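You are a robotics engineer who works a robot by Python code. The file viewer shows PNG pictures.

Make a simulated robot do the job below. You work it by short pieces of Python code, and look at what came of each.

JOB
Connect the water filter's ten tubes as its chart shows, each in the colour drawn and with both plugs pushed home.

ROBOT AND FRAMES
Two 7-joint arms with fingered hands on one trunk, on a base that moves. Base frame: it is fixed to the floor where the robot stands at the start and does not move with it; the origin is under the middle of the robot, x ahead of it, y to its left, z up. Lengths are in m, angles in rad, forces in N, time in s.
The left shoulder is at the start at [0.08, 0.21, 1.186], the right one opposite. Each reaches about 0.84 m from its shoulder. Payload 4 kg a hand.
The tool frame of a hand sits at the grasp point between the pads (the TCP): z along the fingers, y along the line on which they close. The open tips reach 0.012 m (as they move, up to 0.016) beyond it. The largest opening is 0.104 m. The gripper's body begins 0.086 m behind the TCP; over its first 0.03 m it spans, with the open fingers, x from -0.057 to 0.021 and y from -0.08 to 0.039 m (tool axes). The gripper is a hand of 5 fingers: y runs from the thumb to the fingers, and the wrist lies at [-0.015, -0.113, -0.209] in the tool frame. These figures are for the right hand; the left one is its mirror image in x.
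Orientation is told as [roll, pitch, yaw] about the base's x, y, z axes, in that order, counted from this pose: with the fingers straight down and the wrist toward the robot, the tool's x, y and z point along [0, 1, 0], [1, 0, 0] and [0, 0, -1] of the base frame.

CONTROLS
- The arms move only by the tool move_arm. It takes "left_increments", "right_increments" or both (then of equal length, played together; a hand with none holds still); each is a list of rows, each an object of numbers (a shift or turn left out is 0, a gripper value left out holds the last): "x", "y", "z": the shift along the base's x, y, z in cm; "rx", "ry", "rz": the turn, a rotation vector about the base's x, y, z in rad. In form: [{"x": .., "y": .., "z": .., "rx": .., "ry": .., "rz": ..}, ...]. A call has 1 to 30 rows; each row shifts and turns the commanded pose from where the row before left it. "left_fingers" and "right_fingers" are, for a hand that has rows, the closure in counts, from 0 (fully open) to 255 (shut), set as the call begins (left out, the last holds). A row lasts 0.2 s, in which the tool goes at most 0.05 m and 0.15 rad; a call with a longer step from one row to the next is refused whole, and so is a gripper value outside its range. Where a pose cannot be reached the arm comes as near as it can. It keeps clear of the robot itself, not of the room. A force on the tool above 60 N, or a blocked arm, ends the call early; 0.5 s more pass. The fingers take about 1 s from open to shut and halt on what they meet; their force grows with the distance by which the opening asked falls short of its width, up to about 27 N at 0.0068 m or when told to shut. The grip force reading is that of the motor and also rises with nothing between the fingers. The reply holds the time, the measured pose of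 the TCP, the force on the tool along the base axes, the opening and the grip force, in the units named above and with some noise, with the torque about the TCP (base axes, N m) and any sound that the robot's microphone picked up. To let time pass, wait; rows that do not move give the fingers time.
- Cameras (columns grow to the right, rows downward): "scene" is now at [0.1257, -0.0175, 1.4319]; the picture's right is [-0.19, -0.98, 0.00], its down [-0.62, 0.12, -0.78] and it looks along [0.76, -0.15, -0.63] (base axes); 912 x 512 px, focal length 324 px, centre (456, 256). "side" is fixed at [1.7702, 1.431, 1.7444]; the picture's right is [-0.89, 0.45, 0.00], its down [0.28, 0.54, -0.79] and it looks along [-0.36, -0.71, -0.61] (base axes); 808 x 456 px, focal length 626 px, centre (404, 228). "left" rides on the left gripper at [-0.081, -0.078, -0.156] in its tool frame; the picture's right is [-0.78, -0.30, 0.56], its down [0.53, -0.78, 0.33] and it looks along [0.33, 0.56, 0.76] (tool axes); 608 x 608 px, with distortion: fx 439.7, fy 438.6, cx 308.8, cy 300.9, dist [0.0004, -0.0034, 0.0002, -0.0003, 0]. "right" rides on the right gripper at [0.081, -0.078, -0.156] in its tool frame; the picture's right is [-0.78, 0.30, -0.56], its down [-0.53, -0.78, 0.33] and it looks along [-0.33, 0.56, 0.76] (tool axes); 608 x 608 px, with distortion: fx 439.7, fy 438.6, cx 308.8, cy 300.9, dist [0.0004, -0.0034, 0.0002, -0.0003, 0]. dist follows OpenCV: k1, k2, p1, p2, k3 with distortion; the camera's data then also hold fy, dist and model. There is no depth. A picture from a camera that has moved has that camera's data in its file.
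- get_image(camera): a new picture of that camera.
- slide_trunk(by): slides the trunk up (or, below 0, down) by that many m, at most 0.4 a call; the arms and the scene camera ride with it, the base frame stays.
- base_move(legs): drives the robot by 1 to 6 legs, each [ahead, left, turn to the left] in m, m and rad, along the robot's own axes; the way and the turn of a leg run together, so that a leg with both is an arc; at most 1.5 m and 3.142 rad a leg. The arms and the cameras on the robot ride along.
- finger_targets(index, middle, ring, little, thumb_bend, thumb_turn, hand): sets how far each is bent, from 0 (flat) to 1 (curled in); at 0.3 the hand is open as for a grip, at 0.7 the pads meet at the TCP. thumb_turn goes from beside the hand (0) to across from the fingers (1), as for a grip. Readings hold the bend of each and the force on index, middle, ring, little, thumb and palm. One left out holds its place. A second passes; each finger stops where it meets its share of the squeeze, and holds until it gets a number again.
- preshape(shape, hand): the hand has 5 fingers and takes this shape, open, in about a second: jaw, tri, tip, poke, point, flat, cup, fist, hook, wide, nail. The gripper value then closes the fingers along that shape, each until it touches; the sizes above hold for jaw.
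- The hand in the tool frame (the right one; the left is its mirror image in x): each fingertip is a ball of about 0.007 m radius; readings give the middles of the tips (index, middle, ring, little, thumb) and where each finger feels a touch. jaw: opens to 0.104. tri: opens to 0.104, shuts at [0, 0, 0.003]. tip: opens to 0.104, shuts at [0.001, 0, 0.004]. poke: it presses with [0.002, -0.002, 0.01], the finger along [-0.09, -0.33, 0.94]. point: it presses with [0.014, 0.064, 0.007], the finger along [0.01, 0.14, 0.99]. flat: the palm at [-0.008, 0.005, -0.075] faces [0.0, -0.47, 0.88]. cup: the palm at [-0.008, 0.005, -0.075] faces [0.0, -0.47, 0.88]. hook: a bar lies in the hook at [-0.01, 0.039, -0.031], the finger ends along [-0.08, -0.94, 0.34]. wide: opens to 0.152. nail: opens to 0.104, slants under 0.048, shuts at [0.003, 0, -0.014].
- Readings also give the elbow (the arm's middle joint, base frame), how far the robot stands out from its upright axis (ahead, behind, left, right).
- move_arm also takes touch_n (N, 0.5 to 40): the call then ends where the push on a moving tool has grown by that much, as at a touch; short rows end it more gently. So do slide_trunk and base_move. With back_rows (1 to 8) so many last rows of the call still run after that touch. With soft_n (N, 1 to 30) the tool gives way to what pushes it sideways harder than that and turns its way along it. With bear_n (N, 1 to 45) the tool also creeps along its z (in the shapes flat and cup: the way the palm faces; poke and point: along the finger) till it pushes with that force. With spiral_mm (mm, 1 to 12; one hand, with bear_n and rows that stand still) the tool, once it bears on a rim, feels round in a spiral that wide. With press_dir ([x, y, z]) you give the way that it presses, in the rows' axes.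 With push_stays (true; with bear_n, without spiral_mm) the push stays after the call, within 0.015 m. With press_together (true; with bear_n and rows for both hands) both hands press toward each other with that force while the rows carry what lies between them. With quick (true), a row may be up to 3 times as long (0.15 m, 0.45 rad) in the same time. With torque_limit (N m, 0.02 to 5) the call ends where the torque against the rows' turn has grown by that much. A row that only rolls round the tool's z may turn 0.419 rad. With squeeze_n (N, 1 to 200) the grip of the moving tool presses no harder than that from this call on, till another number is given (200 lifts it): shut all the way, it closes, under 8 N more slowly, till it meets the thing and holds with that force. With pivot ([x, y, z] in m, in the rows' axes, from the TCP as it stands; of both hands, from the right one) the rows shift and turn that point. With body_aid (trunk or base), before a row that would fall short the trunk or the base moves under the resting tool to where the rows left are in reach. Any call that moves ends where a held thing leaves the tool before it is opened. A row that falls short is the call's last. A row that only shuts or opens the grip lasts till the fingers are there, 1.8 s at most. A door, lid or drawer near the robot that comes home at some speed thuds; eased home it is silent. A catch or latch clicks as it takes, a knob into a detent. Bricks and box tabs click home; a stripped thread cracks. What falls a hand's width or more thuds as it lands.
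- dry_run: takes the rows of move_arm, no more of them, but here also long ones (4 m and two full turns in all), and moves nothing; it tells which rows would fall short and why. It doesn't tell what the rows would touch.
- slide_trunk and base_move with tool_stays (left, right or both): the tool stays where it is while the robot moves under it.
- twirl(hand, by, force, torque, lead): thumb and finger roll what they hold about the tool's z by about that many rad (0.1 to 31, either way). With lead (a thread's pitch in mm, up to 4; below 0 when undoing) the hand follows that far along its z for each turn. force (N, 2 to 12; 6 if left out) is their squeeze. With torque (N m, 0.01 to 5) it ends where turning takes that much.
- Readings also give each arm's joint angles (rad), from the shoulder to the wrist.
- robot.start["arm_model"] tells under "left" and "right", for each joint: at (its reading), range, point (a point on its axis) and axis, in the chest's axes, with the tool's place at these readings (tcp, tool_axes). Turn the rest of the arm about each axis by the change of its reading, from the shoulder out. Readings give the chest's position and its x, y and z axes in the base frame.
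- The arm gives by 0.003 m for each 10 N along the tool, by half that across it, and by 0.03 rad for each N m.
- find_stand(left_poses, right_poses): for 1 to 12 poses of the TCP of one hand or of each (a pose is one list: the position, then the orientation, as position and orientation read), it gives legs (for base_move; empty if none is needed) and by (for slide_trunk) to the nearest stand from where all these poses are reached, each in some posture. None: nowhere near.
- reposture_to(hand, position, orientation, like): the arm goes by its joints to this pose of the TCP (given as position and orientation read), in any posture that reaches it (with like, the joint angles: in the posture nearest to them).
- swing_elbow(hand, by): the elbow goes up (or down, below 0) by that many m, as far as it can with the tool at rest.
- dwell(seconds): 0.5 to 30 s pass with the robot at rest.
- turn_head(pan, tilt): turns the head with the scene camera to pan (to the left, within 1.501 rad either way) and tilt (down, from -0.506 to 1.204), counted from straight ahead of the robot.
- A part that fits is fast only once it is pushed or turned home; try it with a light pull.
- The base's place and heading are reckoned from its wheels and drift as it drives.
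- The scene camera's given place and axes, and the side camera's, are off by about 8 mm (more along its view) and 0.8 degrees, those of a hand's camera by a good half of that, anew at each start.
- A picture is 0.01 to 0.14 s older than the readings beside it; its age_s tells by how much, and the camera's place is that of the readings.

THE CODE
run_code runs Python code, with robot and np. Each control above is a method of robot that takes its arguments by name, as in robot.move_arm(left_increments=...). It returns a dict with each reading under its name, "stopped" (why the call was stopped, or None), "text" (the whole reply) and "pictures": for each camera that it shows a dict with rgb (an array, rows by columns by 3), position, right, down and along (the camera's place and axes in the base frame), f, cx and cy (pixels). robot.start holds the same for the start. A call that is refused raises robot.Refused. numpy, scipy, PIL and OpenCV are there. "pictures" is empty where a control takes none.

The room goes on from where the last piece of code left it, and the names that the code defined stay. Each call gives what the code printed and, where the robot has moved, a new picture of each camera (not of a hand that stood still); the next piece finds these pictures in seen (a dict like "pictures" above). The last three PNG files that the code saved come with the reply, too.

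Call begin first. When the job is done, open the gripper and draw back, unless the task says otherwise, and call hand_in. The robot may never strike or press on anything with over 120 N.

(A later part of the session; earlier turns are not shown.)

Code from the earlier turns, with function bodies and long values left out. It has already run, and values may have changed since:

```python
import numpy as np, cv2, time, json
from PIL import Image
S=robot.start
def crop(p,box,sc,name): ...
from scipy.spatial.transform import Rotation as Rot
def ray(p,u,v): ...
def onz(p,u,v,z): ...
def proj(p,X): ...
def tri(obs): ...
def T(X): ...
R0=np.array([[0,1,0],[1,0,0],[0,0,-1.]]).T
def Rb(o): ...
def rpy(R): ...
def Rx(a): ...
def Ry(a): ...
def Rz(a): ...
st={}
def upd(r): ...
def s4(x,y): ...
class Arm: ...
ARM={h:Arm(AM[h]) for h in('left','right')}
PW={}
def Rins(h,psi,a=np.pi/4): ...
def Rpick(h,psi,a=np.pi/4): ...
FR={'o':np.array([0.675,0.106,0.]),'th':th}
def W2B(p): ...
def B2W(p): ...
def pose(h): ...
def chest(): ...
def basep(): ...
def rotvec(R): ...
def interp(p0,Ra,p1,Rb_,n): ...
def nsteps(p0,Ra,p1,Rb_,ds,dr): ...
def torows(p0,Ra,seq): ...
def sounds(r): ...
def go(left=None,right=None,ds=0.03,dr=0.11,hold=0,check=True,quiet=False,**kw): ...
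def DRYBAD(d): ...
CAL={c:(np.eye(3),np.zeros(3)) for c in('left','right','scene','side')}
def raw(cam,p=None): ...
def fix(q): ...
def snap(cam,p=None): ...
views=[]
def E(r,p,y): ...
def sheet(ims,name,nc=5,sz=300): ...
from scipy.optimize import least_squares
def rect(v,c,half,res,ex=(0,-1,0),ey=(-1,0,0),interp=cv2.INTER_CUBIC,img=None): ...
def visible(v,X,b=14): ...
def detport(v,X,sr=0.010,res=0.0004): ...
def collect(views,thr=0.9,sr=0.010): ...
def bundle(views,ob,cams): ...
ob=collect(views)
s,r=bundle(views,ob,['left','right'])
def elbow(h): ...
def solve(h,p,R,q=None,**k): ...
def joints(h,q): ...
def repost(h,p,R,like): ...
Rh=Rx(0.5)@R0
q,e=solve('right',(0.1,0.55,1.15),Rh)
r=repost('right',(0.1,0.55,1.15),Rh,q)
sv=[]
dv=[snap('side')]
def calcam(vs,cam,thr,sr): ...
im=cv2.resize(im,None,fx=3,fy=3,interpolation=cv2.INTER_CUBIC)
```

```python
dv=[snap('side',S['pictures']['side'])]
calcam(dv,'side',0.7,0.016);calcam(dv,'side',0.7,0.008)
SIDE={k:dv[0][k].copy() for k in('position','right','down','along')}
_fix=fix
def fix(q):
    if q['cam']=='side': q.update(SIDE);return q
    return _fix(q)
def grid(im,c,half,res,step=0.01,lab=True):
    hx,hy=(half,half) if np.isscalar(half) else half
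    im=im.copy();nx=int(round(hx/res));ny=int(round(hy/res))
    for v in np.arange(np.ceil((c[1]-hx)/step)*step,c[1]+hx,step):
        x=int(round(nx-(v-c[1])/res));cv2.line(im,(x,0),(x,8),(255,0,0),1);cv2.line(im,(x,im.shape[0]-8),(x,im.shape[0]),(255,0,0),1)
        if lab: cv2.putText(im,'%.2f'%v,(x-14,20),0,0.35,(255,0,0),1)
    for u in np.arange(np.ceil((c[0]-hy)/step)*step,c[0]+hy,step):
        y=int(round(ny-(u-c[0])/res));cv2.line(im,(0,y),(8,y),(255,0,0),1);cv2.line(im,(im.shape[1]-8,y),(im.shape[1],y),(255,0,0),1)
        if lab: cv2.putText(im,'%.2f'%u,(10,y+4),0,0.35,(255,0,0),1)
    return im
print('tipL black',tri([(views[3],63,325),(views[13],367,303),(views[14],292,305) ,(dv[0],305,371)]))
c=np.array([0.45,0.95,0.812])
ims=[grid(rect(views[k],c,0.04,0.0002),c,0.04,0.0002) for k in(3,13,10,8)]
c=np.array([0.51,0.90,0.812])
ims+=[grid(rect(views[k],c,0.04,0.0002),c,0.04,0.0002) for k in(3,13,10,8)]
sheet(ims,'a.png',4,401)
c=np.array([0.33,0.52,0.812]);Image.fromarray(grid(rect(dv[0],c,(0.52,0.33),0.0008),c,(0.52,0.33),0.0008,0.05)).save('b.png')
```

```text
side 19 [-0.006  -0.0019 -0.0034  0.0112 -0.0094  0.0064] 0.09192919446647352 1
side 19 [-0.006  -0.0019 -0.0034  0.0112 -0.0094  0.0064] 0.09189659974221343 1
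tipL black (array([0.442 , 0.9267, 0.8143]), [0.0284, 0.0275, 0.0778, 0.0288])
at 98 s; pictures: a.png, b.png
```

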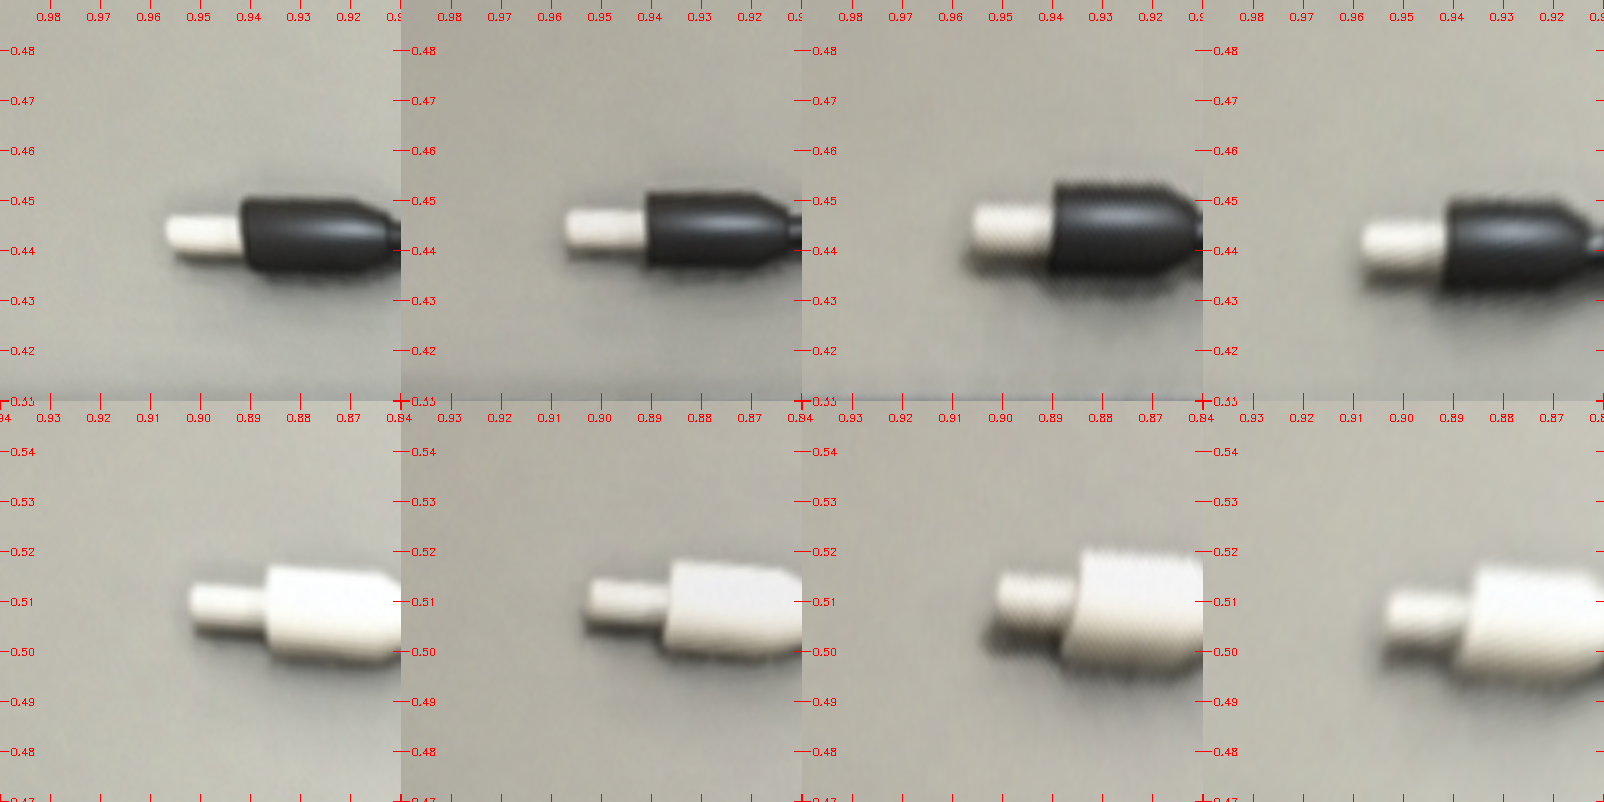

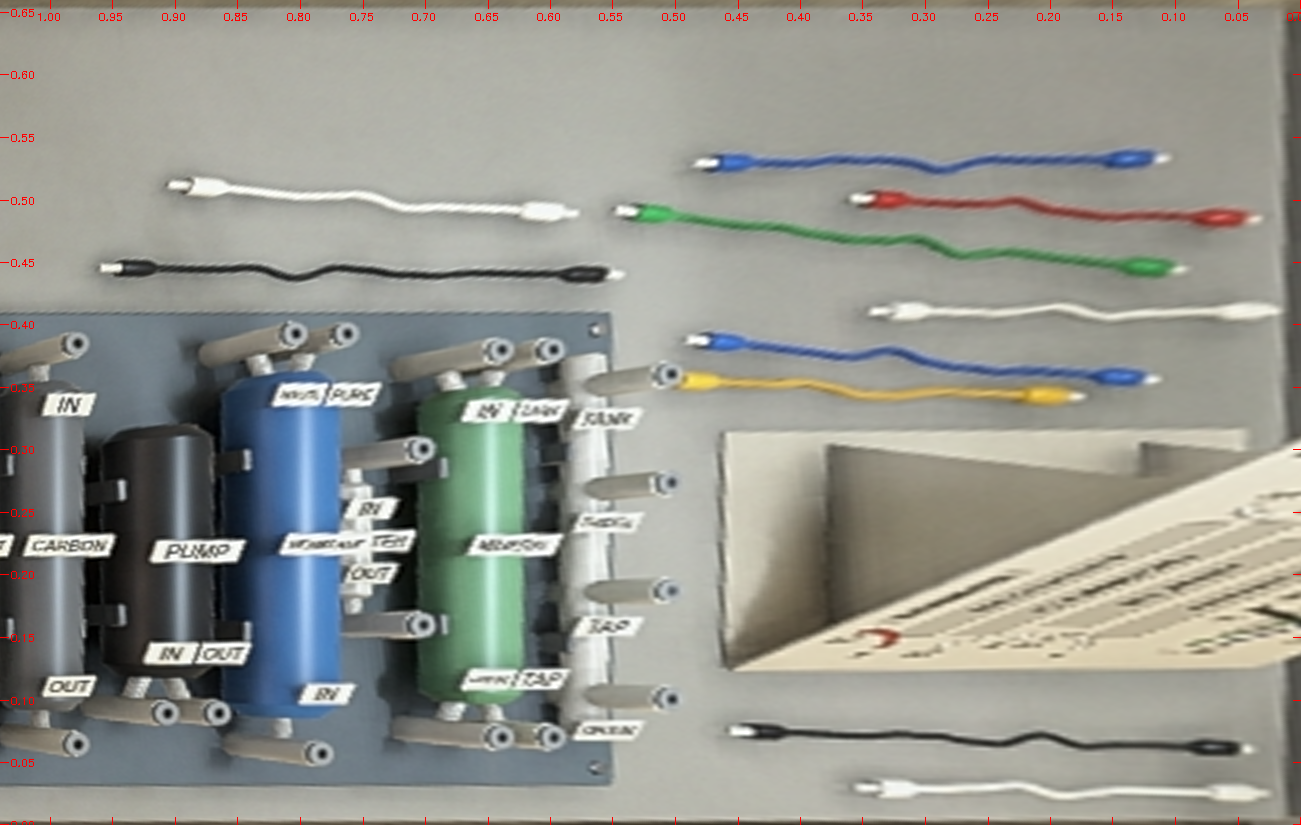

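```python
USED=set()
def localize(vs=None,thr=0.75,sr=0.014,show=True):
    if vs is None: vs=[snap('scene')]
    for it in range(2):
        ob=[o for o in collect(vs,thr,sr if it==0 else 0.006) if o[1] not in USED]
        if len(ob)<4: print('localize: too few',len(ob));return vs
        o0=FR['o'].copy();t0=FR['th'];cW=np.array([0.2,0.85,0]);cB=W2B(cW)
        def res(x):
            FR['th']=t0+x[2];FR['o']=cB+np.r_[x[:2],0]-Rz(FR['th'])@cW
            for v in vs: fix(v)
            return np.r_[np.concatenate([proj(vs[k],PW[n])-u for k,n,u,s in ob]),x/0.05]
        s=least_squares(res,np.zeros(3),loss='cauchy',f_scale=0.5,x_scale=0.001);r=res(s.x)[:-3].reshape(-1,2)
        if show and it==0: print('loc',len(ob),s.x,'med px',round(np.median(np.abs(r)),2),'out',(np.abs(r).max(1)>1).sum())
    return vs
def drive(u,v,hd=0.,**kw):
    b=basep();d=Rz(-b[2])@np.array([u-b[0],v-b[1],0])
    r=upd(robot.base_move(legs=[[float(d[0]),float(d[1]),float(hd-b[2])]],**kw))
    if r['stopped']: print('BASE STOPPED',r['stopped'])
    return r
def look(X):
    c,C=chest();d=C.T@(np.array(X)-c-C@np.array([0.11,0,0.25]))
    upd(robot.turn_head(pan=float(np.clip(np.arctan2(d[1],d[0]),-1.5,1.5)),tilt=float(np.clip(np.arctan2(-d[2],np.hypot(d[0],d[1])),-0.5,1.2))))
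go(left=((0.08,1.12,1.12),R0),right=((0.05,0.52,1.15),Rh))
drive(-0.36,0.42);look((0.15,0.6,0.85));vs=localize();print(basep(),elbow('left'),elbow('right'),pose('left')[0])
```

```text
loc 18 [0.0043 0.0061 0.002 ] med px 0.11 out 0
[-0.3655  0.4316  0.0051] [-0.2177  0.8206  1.0721] [-0.3369  0.0011  1.1097] [0.0043 0.6922 1.1186]
at 104 s; pictures: scene, right, left, side
```

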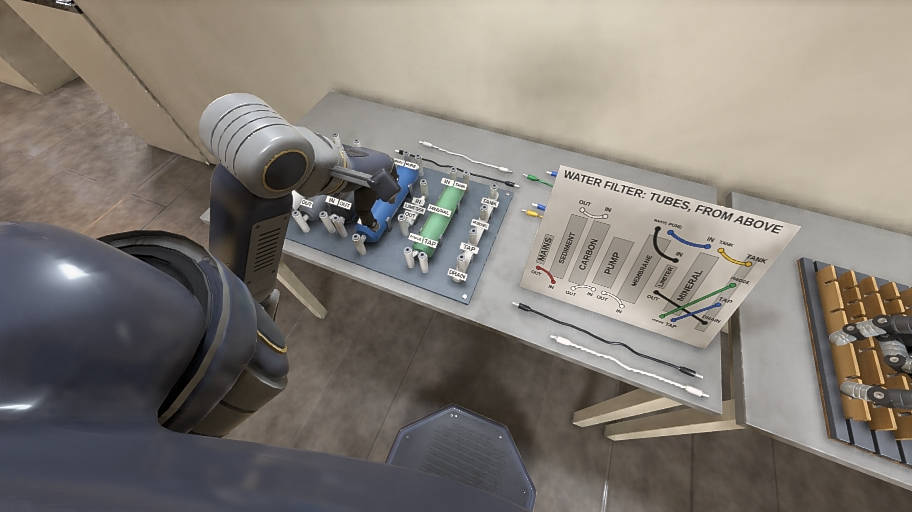

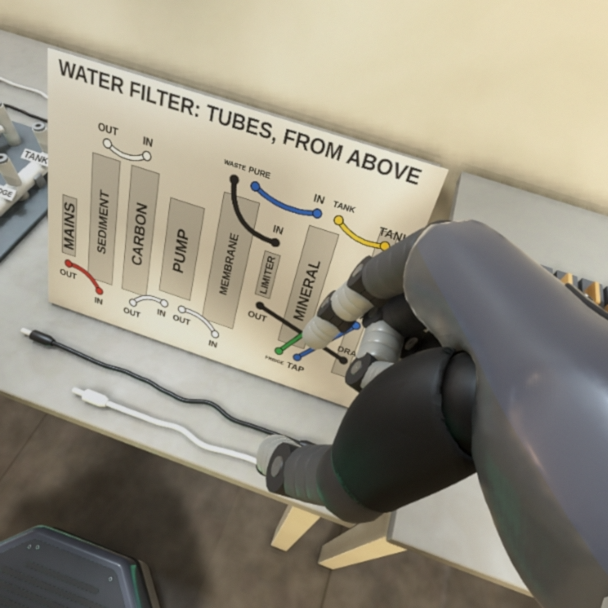

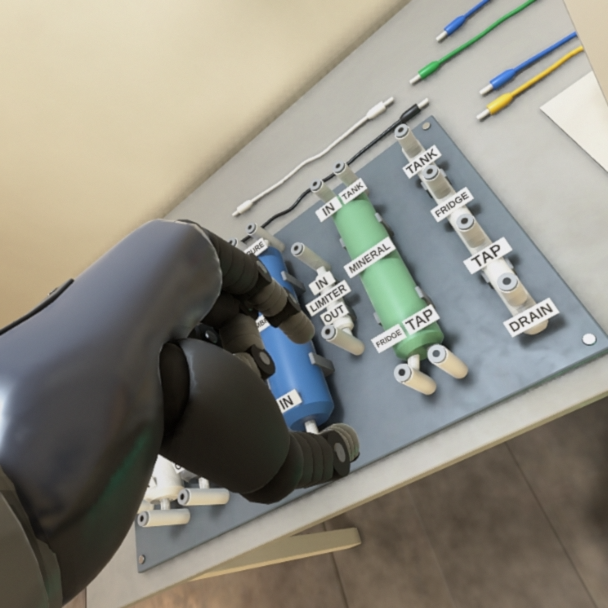

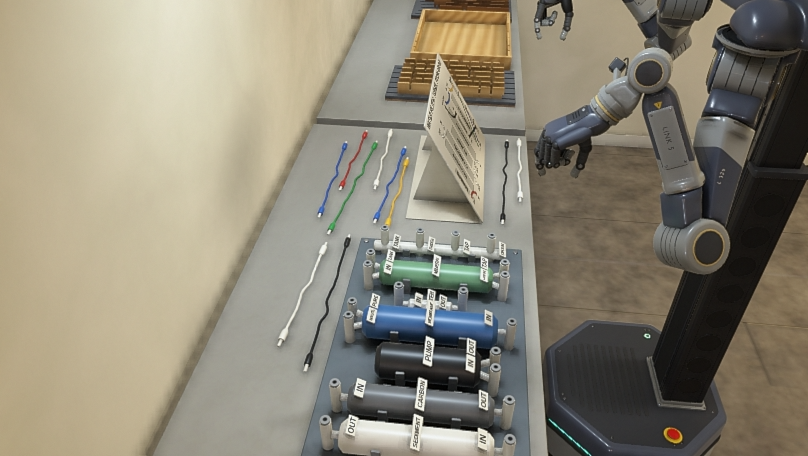

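```python
def track(h,seq,q=None):
    q=np.array(st[h+'_joint angles']) if q is None else q;out=[]
    for p,R in seq:
        q,e=solve(h,p,R,q,it=30);out.append((q,e,joints(h,q)))
    return out
pg=np.array([0.025,0.052,0.8135]);Rp=Rpick('right',0)
q,e=solve('right',pg,Rp);print(q,e,joints('right',q)[[3,5]])
q,e=solve('right',pg+[0,0,0.08],Rp,q);print(q,e,joints('right',q)[[3,5]])
p0,Ra=pose('right');print(p0)
go(right=((0.02,0.08,1.0),Rx(0.1)@R0))
print(elbow('right'),st['right_joint angles'])
for o in track('right',interp(*pose('right'),pg+[0,0,0.08],Rp,5)): print(o[0],round(o[1],4),o[2][3])
```

```text
[ 0.0764 -0.2731  0.0737  1.6122 -0.8539 -0.6634  0.1007] 6.415607112760732e-07 [[-0.3821  0.2317  1.0209]
 [-0.0885  0.1893  0.972 ]]
[ 0.0679 -0.2821  0.0855  1.885  -0.656  -0.855  -0.1652] 3.159887327557415e-07 [[-0.3847  0.2312  1.0219]
 [-0.0885  0.1893  1.052 ]]
[-0.0175  0.0881  1.1499]
[-0.3029  0.1476  1.014 ] [1.614, 0.3, -0.953, 2.044, 0.668, -1.639, -0.33]
[ 1.1904  0.0934 -0.5416  2.0852  0.3566 -1.5789 -0.5431] 0.0 [-0.2871  0.2094  1.0039]
[ 1.0004 -0.0429 -0.4297  2.0975  0.1403 -1.3896 -0.6324] 0.0 [-0.3056  0.2448  1.0052]
[ 0.8805 -0.1643 -0.3994  2.0708 -0.0716 -1.1601 -0.6479] 0.0 [-0.3308  0.2699  1.0112]
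[ 0.7991 -0.2601 -0.4017  2.0007 -0.3171 -0.9281 -0.5781] 0.0 [-0.3539  0.2854  1.019 ]
[ 0.761  -0.3216 -0.4279  1.8876 -0.6415 -0.7299 -0.3967] 0.0 [-0.369   0.294   1.0253]
at 105 s; pictures: scene, right, side
```

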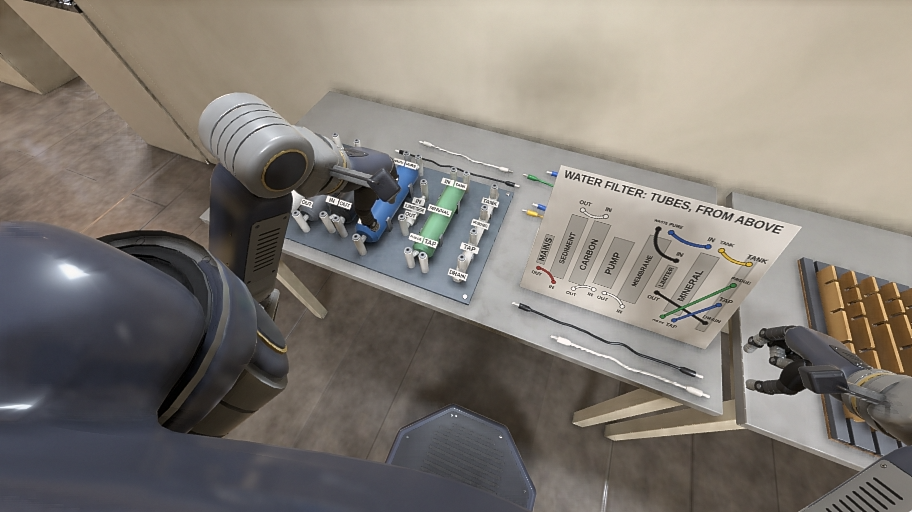

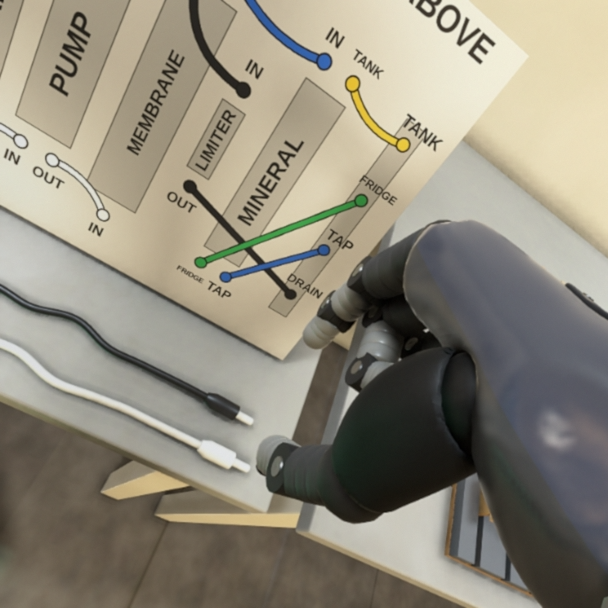

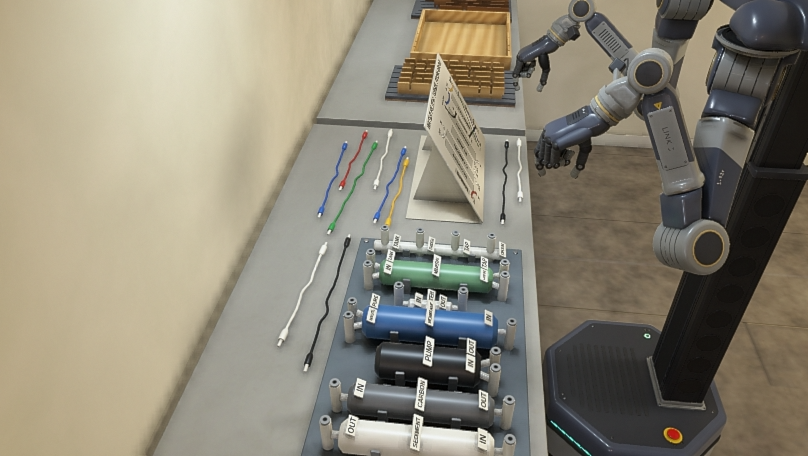

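```python
pv=[snap('right')]
go(right=((0.035,0.02,0.87),R0),hold=2);pv.append(snap('right'))
go(right=((0.03,0.045,0.86),Rx(-0.4)@R0),hold=2);pv.append(snap('right'))
go(right=((0.025,0.052,0.85),Rp),hold=2);pv.append(snap('right'))
from scipy.ndimage import map_coordinates,gaussian_filter
from scipy.optimize import minimize
PR=dict(rs=0.0035,rb=0.0065,ls=0.016,lb=0.038,lt=0.046,rt=0.003)
def outline(v,tip,d):
    """silhouette sample points (3D) and outward normals (3D)"""
    w=tip-v['position'];w/=np.linalg.norm(w);n=np.cross(d,w);n/=np.linalg.norm(n);m=np.cross(n,d)
    if m@w<0:m=-m
    ss=np.r_[np.linspace(0.002,PR['ls']-0.003,6),np.linspace(PR['ls']+0.002,PR['lb']-0.001,10),PR['lb']+0.003,PR['lb']+0.005,PR['lt']+0.002,PR['lt']+0.005]
    rr=np.interp(ss,[0,PR['ls']-1e-5,PR['ls'],PR['lb'],PR['lt']],[PR['rs'],PR['rs'],PR['rb'],PR['rb'],PR['rt']])
    P=[tip-ss[:,None]*d+sg*rr[:,None]*n for sg in(1,-1)];N=[np.tile(sg*n,(len(ss),1)) for sg in(1,-1)]
    sg=1 if d@w<0 else -1   # which half of the end circles lies on the outline
    for s,r,an in((0,PR['rs'],[-.9,-.45,0,.45,.9]),(PR['ls'],PR['rb'],[-1.1,-.85,.85,1.1]),(PR['ls'],PR['rs'] if sg>0 else PR['rb'],[-.4,0,.4])):
        an=np.array(an);k=sg if not(s>0 and len(an)==3) else (-1 if sg>0 else -1)
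        P.append(tip-s*d+r*(np.sin(an)[:,None]*n+k*np.cos(an)[:,None]*m));N.append(np.tile(d,(len(an),1)))
    return np.vstack(P),np.vstack(N)
def prep(v,sig):
    k='bl%.1f'%sig
    if k not in v: v[k]=cv2.GaussianBlur(np.sqrt(v['rgb'].astype(np.float32)/255),(0,0),sig)
    return v[k]
def pscore(v,tip,d,sig):
    P,N=outline(v,tip,d);u=proj(v,P);g=proj(v,P+1e-4*N)-u;g/=np.linalg.norm(g,axis=1)[:,None]+1e-12
    a=np.vstack([u+g*sig,u-g*sig]).astype(np.float32)
    c=cv2.remap(prep(v,sig),a[None,:,0],a[None,:,1],cv2.INTER_LINEAR,borderMode=cv2.BORDER_REPLICATE)[0]
    e=np.linalg.norm(c[:len(u)]-c[len(u):],axis=1)
    if v.get('mask') is not None: e=e*(1-cv2.remap(v['mask'],u[None,:,0].astype(np.float32),u[None,:,1].astype(np.float32),cv2.INTER_NEAREST)[0])
    return np.mean(e/(e+0.15))
def basis(d):
    a=np.cross(d,[0,0,1.]) if abs(d[2])<0.8 else np.cross(d,[1.,0,0]);a/=np.linalg.norm(a);return a,np.cross(d,a)
def fitplug(vs,tip,d,sr=0.004,ar=0.15,flat=None,n=300,seed=0,prior=None):
    rng=np.random.default_rng(seed);d=np.array(d,float);d/=np.linalg.norm(d);a,b=basis(d);c0=np.array(tip)-0.022*d
    def un(x):
        dd=d+x[3]*a*0.04+(0 if flat else x[4]*b*0.04);c=c0+x[:3]*0.001
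        if flat: dd[2]=0;c[2]=flat
        dd=dd/np.linalg.norm(dd);return c+0.022*dd,dd
    def f(x,lv):
        t,dd=un(x);s=0
        for v in vs:
            ppm=v['f']/np.linalg.norm(t-v['position'])/1000
            s+=pscore(v,t,dd,round(max(0.6,lv*v.setdefault('ppm',ppm)),1))
        return -s/len(vs)+(prior(t,dd) if prior else 0)
    sc_=np.array([sr*1000]*3+[ar/0.04]*2);X=rng.uniform(-1,1,(n,5))*sc_;X[0]=0
    F=np.array([f(x,1.0) for x in X]);best=[]
    for x in X[np.argsort(F)[:4]]:
        for lv,stp in((0.9,1.5),(0.4,0.5)):
            s=minimize(f,x,args=(lv,),method='Nelder-Mead',options=dict(initial_simplex=np.vstack([x,x+stp*np.eye(5)]),xatol=0.05,fatol=2e-4,maxfev=250));x=s.x
        best.append((s.fun,x))
    fun,x=min(best,key=lambda z:z[0]);t,dd=un(x);return t,dd,-fun
def zoom(v,X,half=0.035,sz=400,pts=None,plugs=()):
    u=proj(v,X);r=half*v['f']/((np.array(X)-v['position'])@v['along']);k=sz/(2*r)
    M=np.array([[k,0,sz/2-k*u[0]],[0,k,sz/2-k*u[1]]]);im=cv2.warpAffine(v['rgb'],M,(sz,sz),flags=cv2.INTER_CUBIC)
    for t,d in plugs:
        for w in proj(v,outline(v,t,d)[0]): w=M@np.r_[w,1];cv2.circle(im,(int(round(w[0])),int(round(w[1]))),1,(255,0,255),-1)
    if pts is not None:
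        for w in proj(v,np.array(pts).reshape(-1,3)): w=M@np.r_[w,1];cv2.drawMarker(im,(int(round(w[0])),int(round(w[1]))),(0,255,0),cv2.MARKER_CROSS,9,1)
    v['_M']=M;return im
def unz(v,x,y):
    M=v['_M'];return (v,(x-M[0,2])/M[0,0],(y-M[1,2])/M[1,1])
def tips(h):
    p,R=pose(h);return np.array(st[h+'_fingertips'])@R.T+p
t0=time.time();t,d,s=fitplug(pv,(0.025,0.025,0.8135),(0,-1,0),sr=0.006);print(t,d,s,time.time()-t0)
sheet([zoom(v,t-0.022*d,plugs=[(t,d)],pts=tips('right')[[0,4]] if v is pv[-1] else None) for v in pv],'a.png',4,400)
```

```text
off right 0.0049 0.006 [0.0344 0.0248 0.8706]
[0.0246 0.0219 0.8056] [-0.0043 -0.9997 -0.0247] 0.4300292134284973 2.4420862197875977
at 110 s; pictures: scene, right, side, a.png
```

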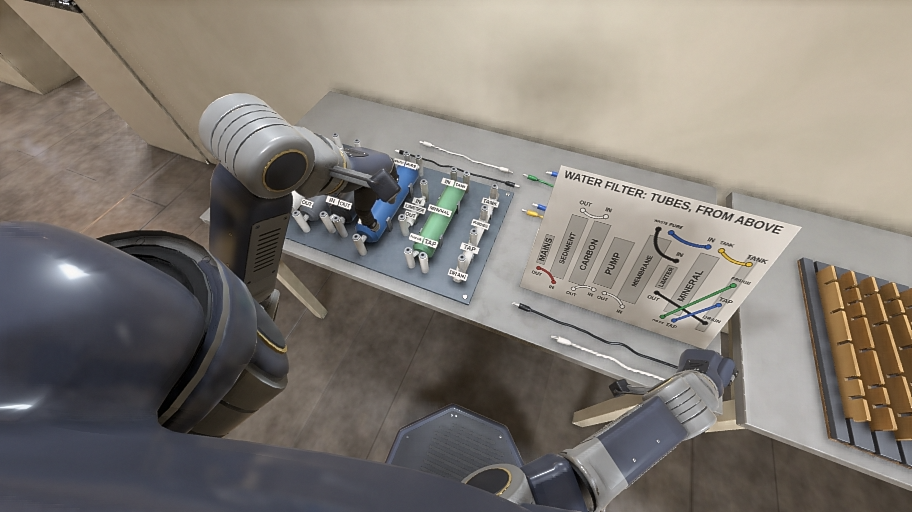

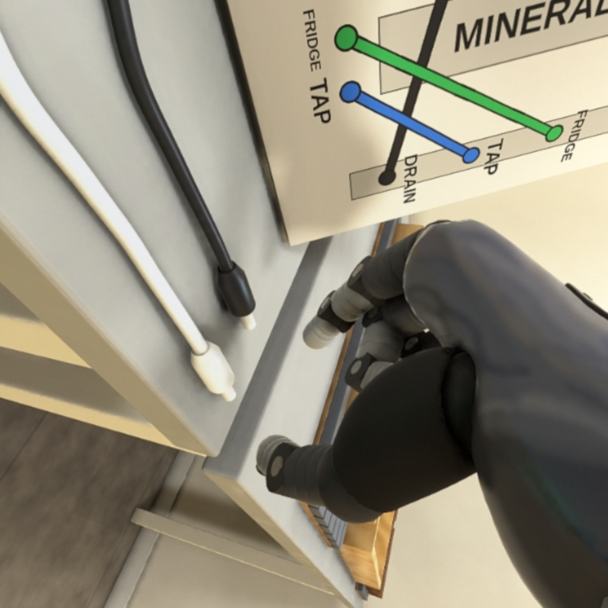

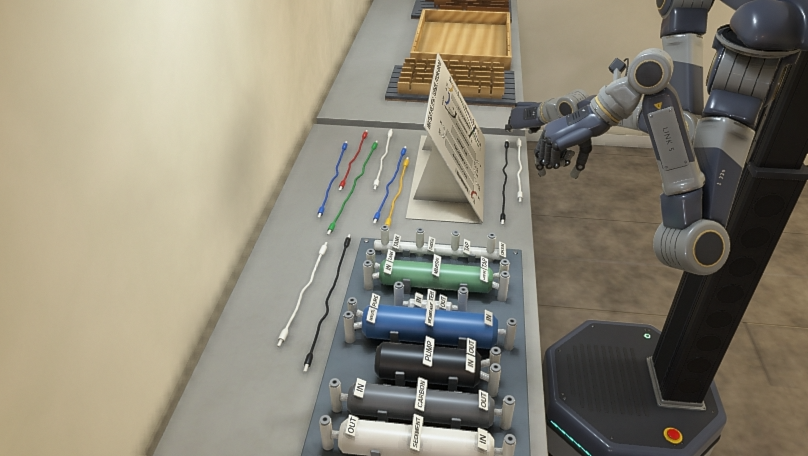

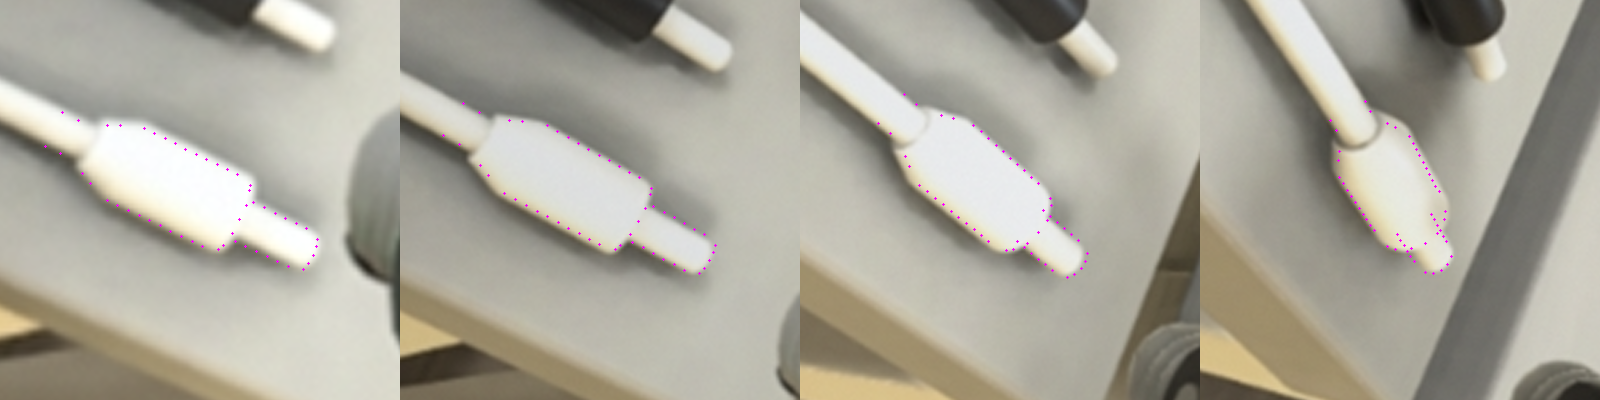

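```python
def fitdims(vs,t,d):
    P0_=dict(PR);a,b=basis(d);keys=['rs','rb','ls','lb','lt','rt']
    def f(x):
        for i,k in enumerate(keys): PR[k]=P0_[k]+x[5+i]*0.0005
        dd=d+x[3]*a*0.04+x[4]*b*0.04;dd/=np.linalg.norm(dd)
        return -sum(pscore(v,t+x[:3]*0.001,dd,0.8) for v in vs)/len(vs)
    s=minimize(f,np.zeros(11),method='Powell',bounds=[(-4,4)]*11);f(s.x);print({k:round(v,4) for k,v in PR.items()},t+s.x[:3]*0.001,s.fun);PR.update(P0_)
tb,db,s=fitplug(pv,(0.06,0.038,0.807),(0,-1,0),sr=0.006);print(tb,db,s)
fitdims(pv,t,d);fitdims(pv,tb,db)
for tt,dd,vv in(((0.443,0.957,0.813),(0,1,0),[views[k] for k in(3,13,10,8)]),((0.51,0.902,0.813),(0,1,0),[views[k] for k in(3,13,10,8)])):
    t2,d2,s=fitplug(vv,tt,dd);print(t2,d2,s);fitdims(vv,t2,d2)
sheet([zoom(v,tb-0.022*db,plugs=[(tb,db)]) for v in pv],'a.png',4,400)
print(chest(),st['chest position'])
```

```text
[0.0601 0.0343 0.8054] [-0.0261 -0.9995 -0.0168] 0.44929608702659607
{'rs': np.float64(0.0031), 'rb': np.float64(0.0068), 'ls': np.float64(0.0158), 'lb': np.float64(0.0385), 'lt': np.float64(0.0479), 'rt': np.float64(0.003)} [0.0246 0.0219 0.8055] -0.47489068
{'rs': np.float64(0.0031), 'rb': np.float64(0.0066), 'ls': np.float64(0.0159), 'lb': np.float64(0.0391), 'lt': np.float64(0.047), 'rt': np.float64(0.0029)} [0.06   0.0342 0.8055] -0.4775621
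[0.4454 0.9565 0.8097] [ 0.0485  0.9983 -0.0331] 0.4673357307910919
{'rs': np.float64(0.0027), 'rb': np.float64(0.0068), 'ls': np.float64(0.0159), 'lb': np.float64(0.0371), 'lt': np.float64(0.0466), 'rt': np.float64(0.0043)} [0.4457 0.9564 0.8096] -0.53805536
[0.5116 0.9018 0.8102] [ 0.0993  0.9942 -0.0415] 0.41051244735717773
{'rs': np.float64(0.0027), 'rb': np.float64(0.006), 'ls': np.float64(0.0157), 'lb': np.float64(0.0378), 'lt': np.float64(0.0457), 'rt': np.float64(0.0026)} [0.5117 0.9015 0.8104] -0.4739195
(array([-0.3605,  0.4336,  1.3045]), array([[ 1.    , -0.0071,  0.0015],
       [ 0.0071,  1.    ,  0.0006],
       [-0.0015, -0.0006,  1.    ]])) [0.6188, 0.6713, 1.3045]
at 110 s; pictures: a.png
```

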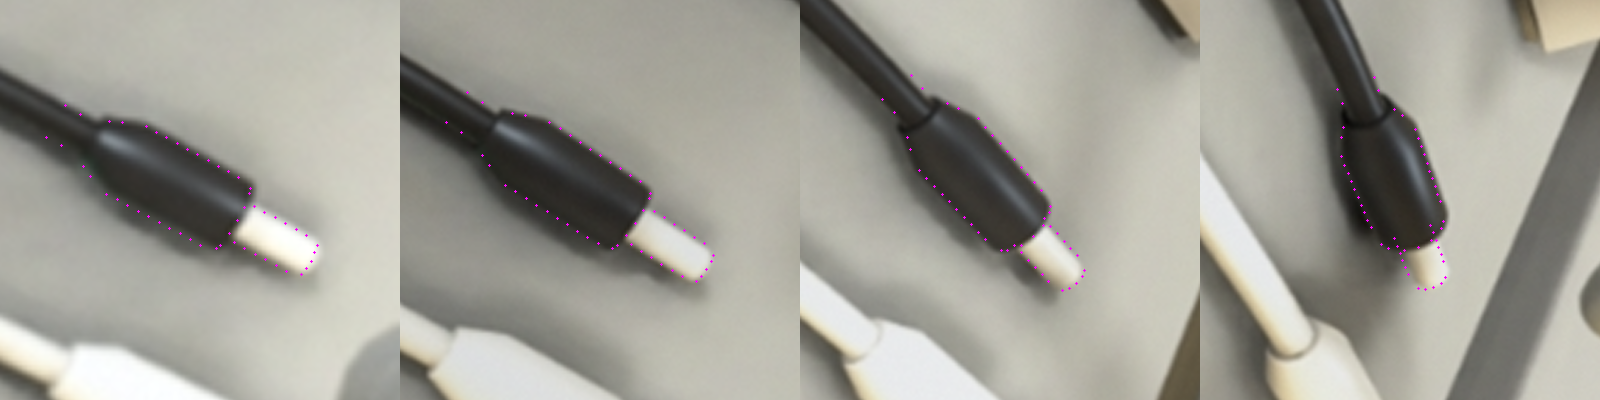

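```python
PR.update(rs=0.0031,rb=0.0067,ls=0.016,lb=0.0385,lt=0.0475,rt=0.003)
def grip(h,c,n=3,**kw): return upd(robot.move_arm(**{h+'_increments':[{}]*n,h+'_fingers':c},**kw))
def info(h):
    p,R=pose(h);F=Rz(-FR['th'])@np.array(st.get(h+'_mean force',st[h+'_wrist_force']) if h+'_mean force' in st['text'] else st[h+'_wrist_force'])
    print(h,'p',p,'F',F.round(1),'gap',st[h+'_finger_gap'],'grip',st[h+'_grip_force'],'ff',st[h+'_finger forces'],'tips',st[h+'_fingertips'][0],st[h+'_fingertips'][4])
grip('right',190);info('right')
pc=np.array([0,-0.001,0.003])
G=t-0.028*np.array([0,-1,0])
go(right=(G+[0,0,0.02]-Rp@pc,Rp),hold=2);go(right=(G+[0,0,0.012]-Rp@pc,Rp),hold=2);info('right')
v=snap('right');a1=zoom(v,G,plugs=[(t,d)],pts=tips('right')[[0,4]])
r=go(right=(G+[0,0,-0.004]-Rp@pc,Rp),ds=0.002,touch_n=2.0);info('right');print(tips('right')[[0,4]])
v=snap('right');sheet([a1,zoom(v,G,plugs=[(t,d)],pts=tips('right')[[0,4]])],'a.png',2,400)
print(r['text'])
```

```text
right p [0.0245 0.0514 0.85  ] F [ 0.1 -0.2 -0.1] gap 0.0231 grip 0.1 ff [0.1, 0.1, 0.1, 0.0, 0.1, 0.0] tips [-0.0003, 0.0181, 0.0029] [-0.0006, -0.0195, 0.0026]
right p [0.0267 0.0524 0.8175] F [0.1 0.2 0.3] gap 0.0262 grip 0.2 ff [0.0, 0.0, 0.0, 0.1, 0.0, 0.0] tips [-0.0002, 0.02, 0.0037] [0.0002, -0.0208, 0.0032]
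STOPPED stopped in row 5 (right hand): the force on the tool changed by as much as was asked; the commanded pose now lies on the row's line, as far along as the tool got
off right 0.0088 0.003 [0.0264 0.0518 0.8125]
right p [0.0264 0.0518 0.8125] F [-1.8  0.   0.3] gap 0.0262 grip 0.0 ff [0.1, 0.0, 0.0, 0.0, 0.0, 0.0] tips [-0.0002, 0.02, 0.0037] [0.0002, -0.0208, 0.0032]
[[0.0464 0.0491 0.81  ]
 [0.0056 0.0497 0.8101]]
time_s: 113.8
left_position: [1.065, 0.6858, 1.1178]
left_orientation: [-0.002, 0.0, -0.566]
left_wrist_force: [-0.1, 0.5, -0.4]
left_torque: [0.01, -0.04, 0.01]
left_finger_gap: 0.0423
left_grip_force: 0.1
left_shape: tip
left_bend: [0.53, 0.93, 0.95, 0.96, 0.54, 1.0]
left_finger forces: [0.0, 0.0, 0.0, 0.0, 0.1, 0.0]
left_fingertips: [[0.0003, 0.0285, 0.0038], [0.0082, -0.0032, -0.047], [0.0246, -0.0071, -0.0552], [0.0358, -0.0074, -0.0624], [0.0001, -0.0282, 0.0025]]
left_joint angles: [1.121, 0.723, -0.852, 2.384, 0.731, -2.016, 0.408]
left_elbow: [0.9544, 0.917, 1.071]
right_position: [0.7311, 0.1395, 0.8125]
right_orientation: [-0.783, -0.001, -0.582]
right_wrist_force: [-1.5, 1.0, 0.3]
right_torque: [0.05, -0.05, -0.01]
right_finger_gap: 0.0262
right_grip_force: 0.0
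right_shape: tip
right_bend: [0.6, 0.93, 0.95, 0.96, 0.6, 1.0]
right_finger forces: [0.1, 0.0, 0.0, 0.0, 0.0, 0.0]
right_fingertips: [[-0.0002, 0.02, 0.0037], [-0.0089, -0.0039, -0.047], [-0.0246, -0.0067, -0.0553], [-0.0364, -0.0079, -0.0613], [0.0002, -0.0208, 0.0032]]
right_joint angles: [1.546, -0.524, -0.759, 1.611, -0.447, -0.269, -0.941]
right_elbow: [0.6423, 0.5966, 1.0507]
right joints allow a turn about the tool's z of: [0.349, -3.84]
trunk travel left (down, up): [-0.68, 0.16]
robot x, y, heading: [0.6136, 0.6724, -0.579]
stands out: [0.433, 0.27, 0.46, 0.399]
chest position: [0.6175, 0.6719, 1.3046]
chest axes: [[0.8381, -0.5455, -0.0015], [0.5455, 0.8381, -0.0007], [0.0016, -0.0002, 1.0]]
head pan, tilt: [0.372, 1.019]
stopped in row 5 (right hand): the force on the tool changed by as much as was asked; the commanded pose now lies on the row's line, as far along as the tool got
at 114 s; pictures: scene, right, side, a.png
```

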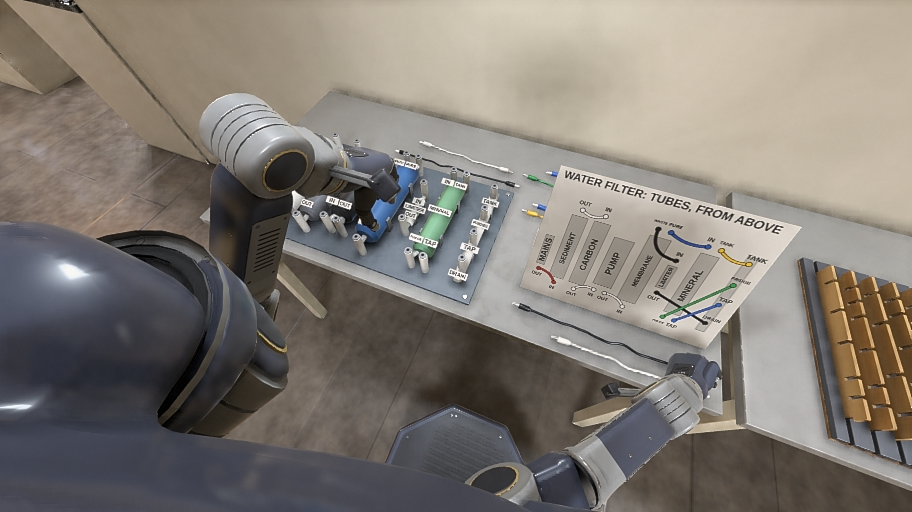

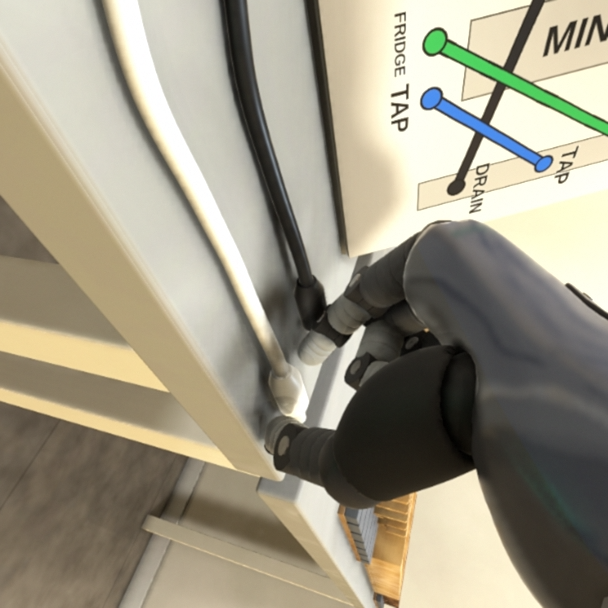

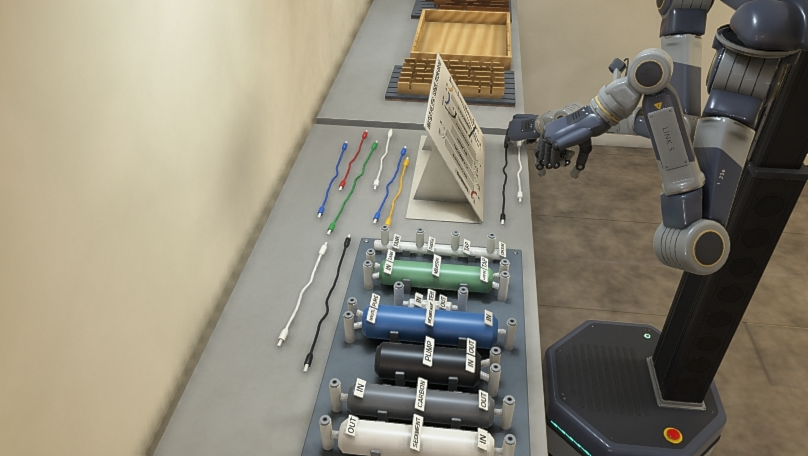

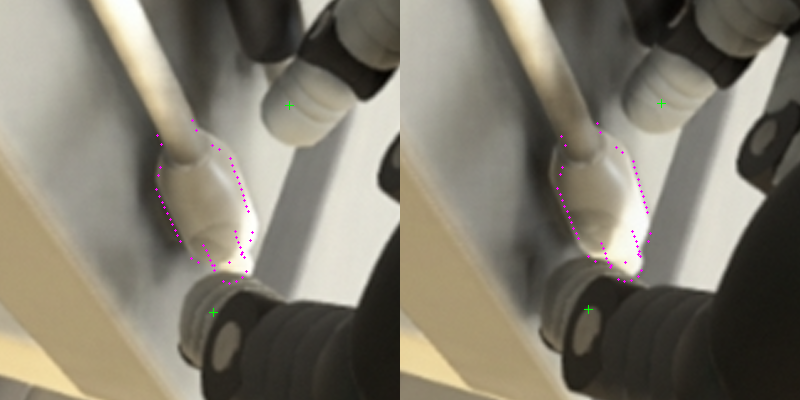

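```python
def force(h,s=0.6):
    r=upd(robot.dwell(seconds=s));return Rz(-FR['th'])@np.array(r[h+'_mean force'] if h+'_mean force' in r else r[h+'_wrist_force'])
print(force('right'))
def step(h,d,w=(0,0,0),n=1,hold=3,**kw):
    M=Rz(FR['th']);d=M@np.array(d,float)*100/n;w=M@np.array(w,float)/n
    row=dict(x=float(d[0]),y=float(d[1]),z=float(d[2]),rx=float(w[0]),ry=float(w[1]),rz=float(w[2]))
    return upd(robot.move_arm(**{h+'_increments':[row]*n+[{}]*hold},**kw))
for i in range(6):
    r=step('right',(-0.0015 if i==0 else 0,0,-0.001));F=force('right');print(pose('right')[0],F,st['right_finger forces'])
    if F[2]>1.0: break
print(tips('right')[[0,4]])
```

```text
[-0.4324  0.0738  0.25  ]
[0.0257 0.0521 0.812 ] [ 0.0219 -0.0694  0.25  ] [0.0, 0.0, 0.0, 0.0, 0.0, 0.0]
[0.0257 0.0522 0.812 ] [-0.4117 -0.3201 -0.13  ] [0.1, 0.0, 0.0, 0.0, 0.0, 0.1]
[0.0249 0.0526 0.8111] [-0.2391 -0.1461  2.21  ] [2.3, 0.0, 0.0, 0.1, 1.3, 0.0]
[[0.0449 0.05   0.8086]
 [0.0037 0.0506 0.8088]]
at 119 s; pictures: scene, side
```

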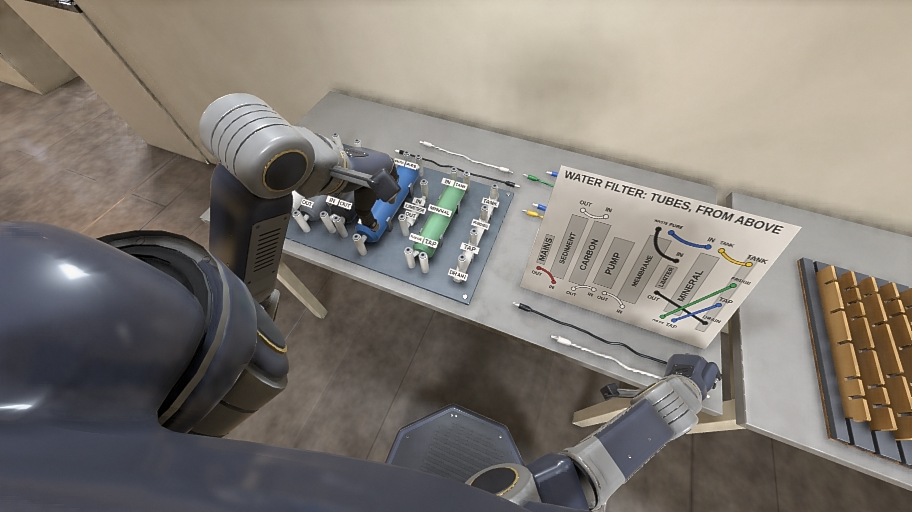

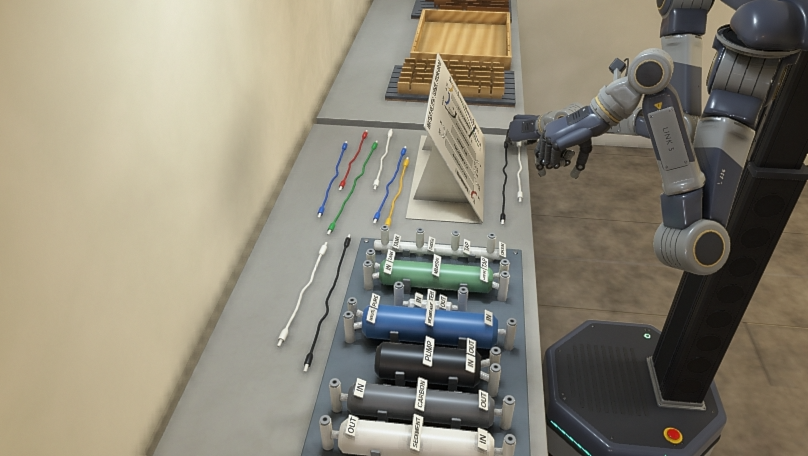

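```python
grip('right',255,n=5,squeeze_n=6);info('right');v1=snap('right');a1=zoom(v1,G,pts=tips('right')[[0,4]])
step('right',(0,0,0.006),n=2);info('right')
grip('right',255,n=5,squeeze_n=20);info('right');v2=snap('right');a2=zoom(v2,pose('right')[0],pts=tips('right')[[0,4]])
step('right',(0,0.01,0.05),n=5);info('right');v3=snap('right');a3=zoom(v3,pose('right')[0],pts=tips('right')[[0,4]])
sheet([a1,a2,a3],'a.png',3,400)
print(st['text'][st['text'].find('right_pos'):])
```

```text
right p [0.0272 0.0531 0.8117] F [ 1.  -0.2  3.4] gap 0.0059 grip 6.1 ff [9.6, 0.1, 0.0, 0.1, 5.4, 0.0] tips [0.0012, 0.0083, 0.0049] [-0.0006, -0.0138, 0.0029]
right p [0.0251 0.0525 0.8172] F [0.1 0.1 0. ] gap 0.0056 grip 3.1 ff [3.3, 0.0, 0.0, 0.1, 3.4, 0.0] tips [0.0012, 0.0083, 0.0049] [0.0007, -0.0153, 0.0038]
right p [0.0252 0.0526 0.8172] F [-0.2 -0.2 -0.3] gap 0.0038 grip 9.3 ff [9.2, 0.1, 0.1, 0.0, 9.3, 0.0] tips [0.0028, 0.0083, 0.0043] [-0.0002, -0.0135, 0.0031]
right p [0.0262 0.0641 0.8661] F [-0.2  0.4 -0. ] gap 0.0046 grip 8.6 ff [9.5, 0.0, 0.1, 0.0, 9.4, 0.0] tips [0.0028, 0.0083, 0.0043] [0.0012, -0.0126, 0.0029]
right_position: [0.7377, 0.1498, 0.8661]
right_orientation: [-0.78, 0.0, -0.58]
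right_wrist_force: [-0.1, 0.0, -0.3]
right_mean force: [0.06, 0.41, -0.01]
right_torque: [0.02, 0.0, 0.03]
right_finger_gap: 0.0046
right_grip_force: 8.6
right_shape: tip
right_bend: [0.66, 1.0, 1.0, 1.0, 0.66, 1.0]
right_finger forces: [9.5, 0.0, 0.1, 0.0, 9.4, 0.0]
right_fingertips: [[0.0028, 0.0083, 0.0043], [-0.008, -0.002, -0.0588], [-0.0254, -0.0045, -0.0646], [-0.0368, -0.0061, -0.0704], [0.0012, -0.0126, 0.0029]]
right_touch: [[0.001, 0.0049, 0.005], -, -, -, [0.0013, -0.0073, 0.0032]]
right_joint angles: [1.506, -0.59, -0.792, 1.805, -0.478, -0.415, -0.949]
right_elbow: [0.6441, 0.6143, 1.0624]
right joints allow a turn about the tool's z of: [0.524, -4.189]
trunk travel left (down, up): [-0.68, 0.16]
robot x, y, heading: [0.6136, 0.6724, -0.579]
stands out: [0.43, 0.27, 0.46, 0.388]
chest position: [0.6176, 0.6719, 1.3046]
chest axes: [[0.8381, -0.5455, -0.0015], [0.5455, 0.8381, -0.0007], [0.0017, -0.0003, 1.0]]
head pan, tilt: [0.372, 1.019]
at 125 s; pictures: scene, right, side, a.png
```

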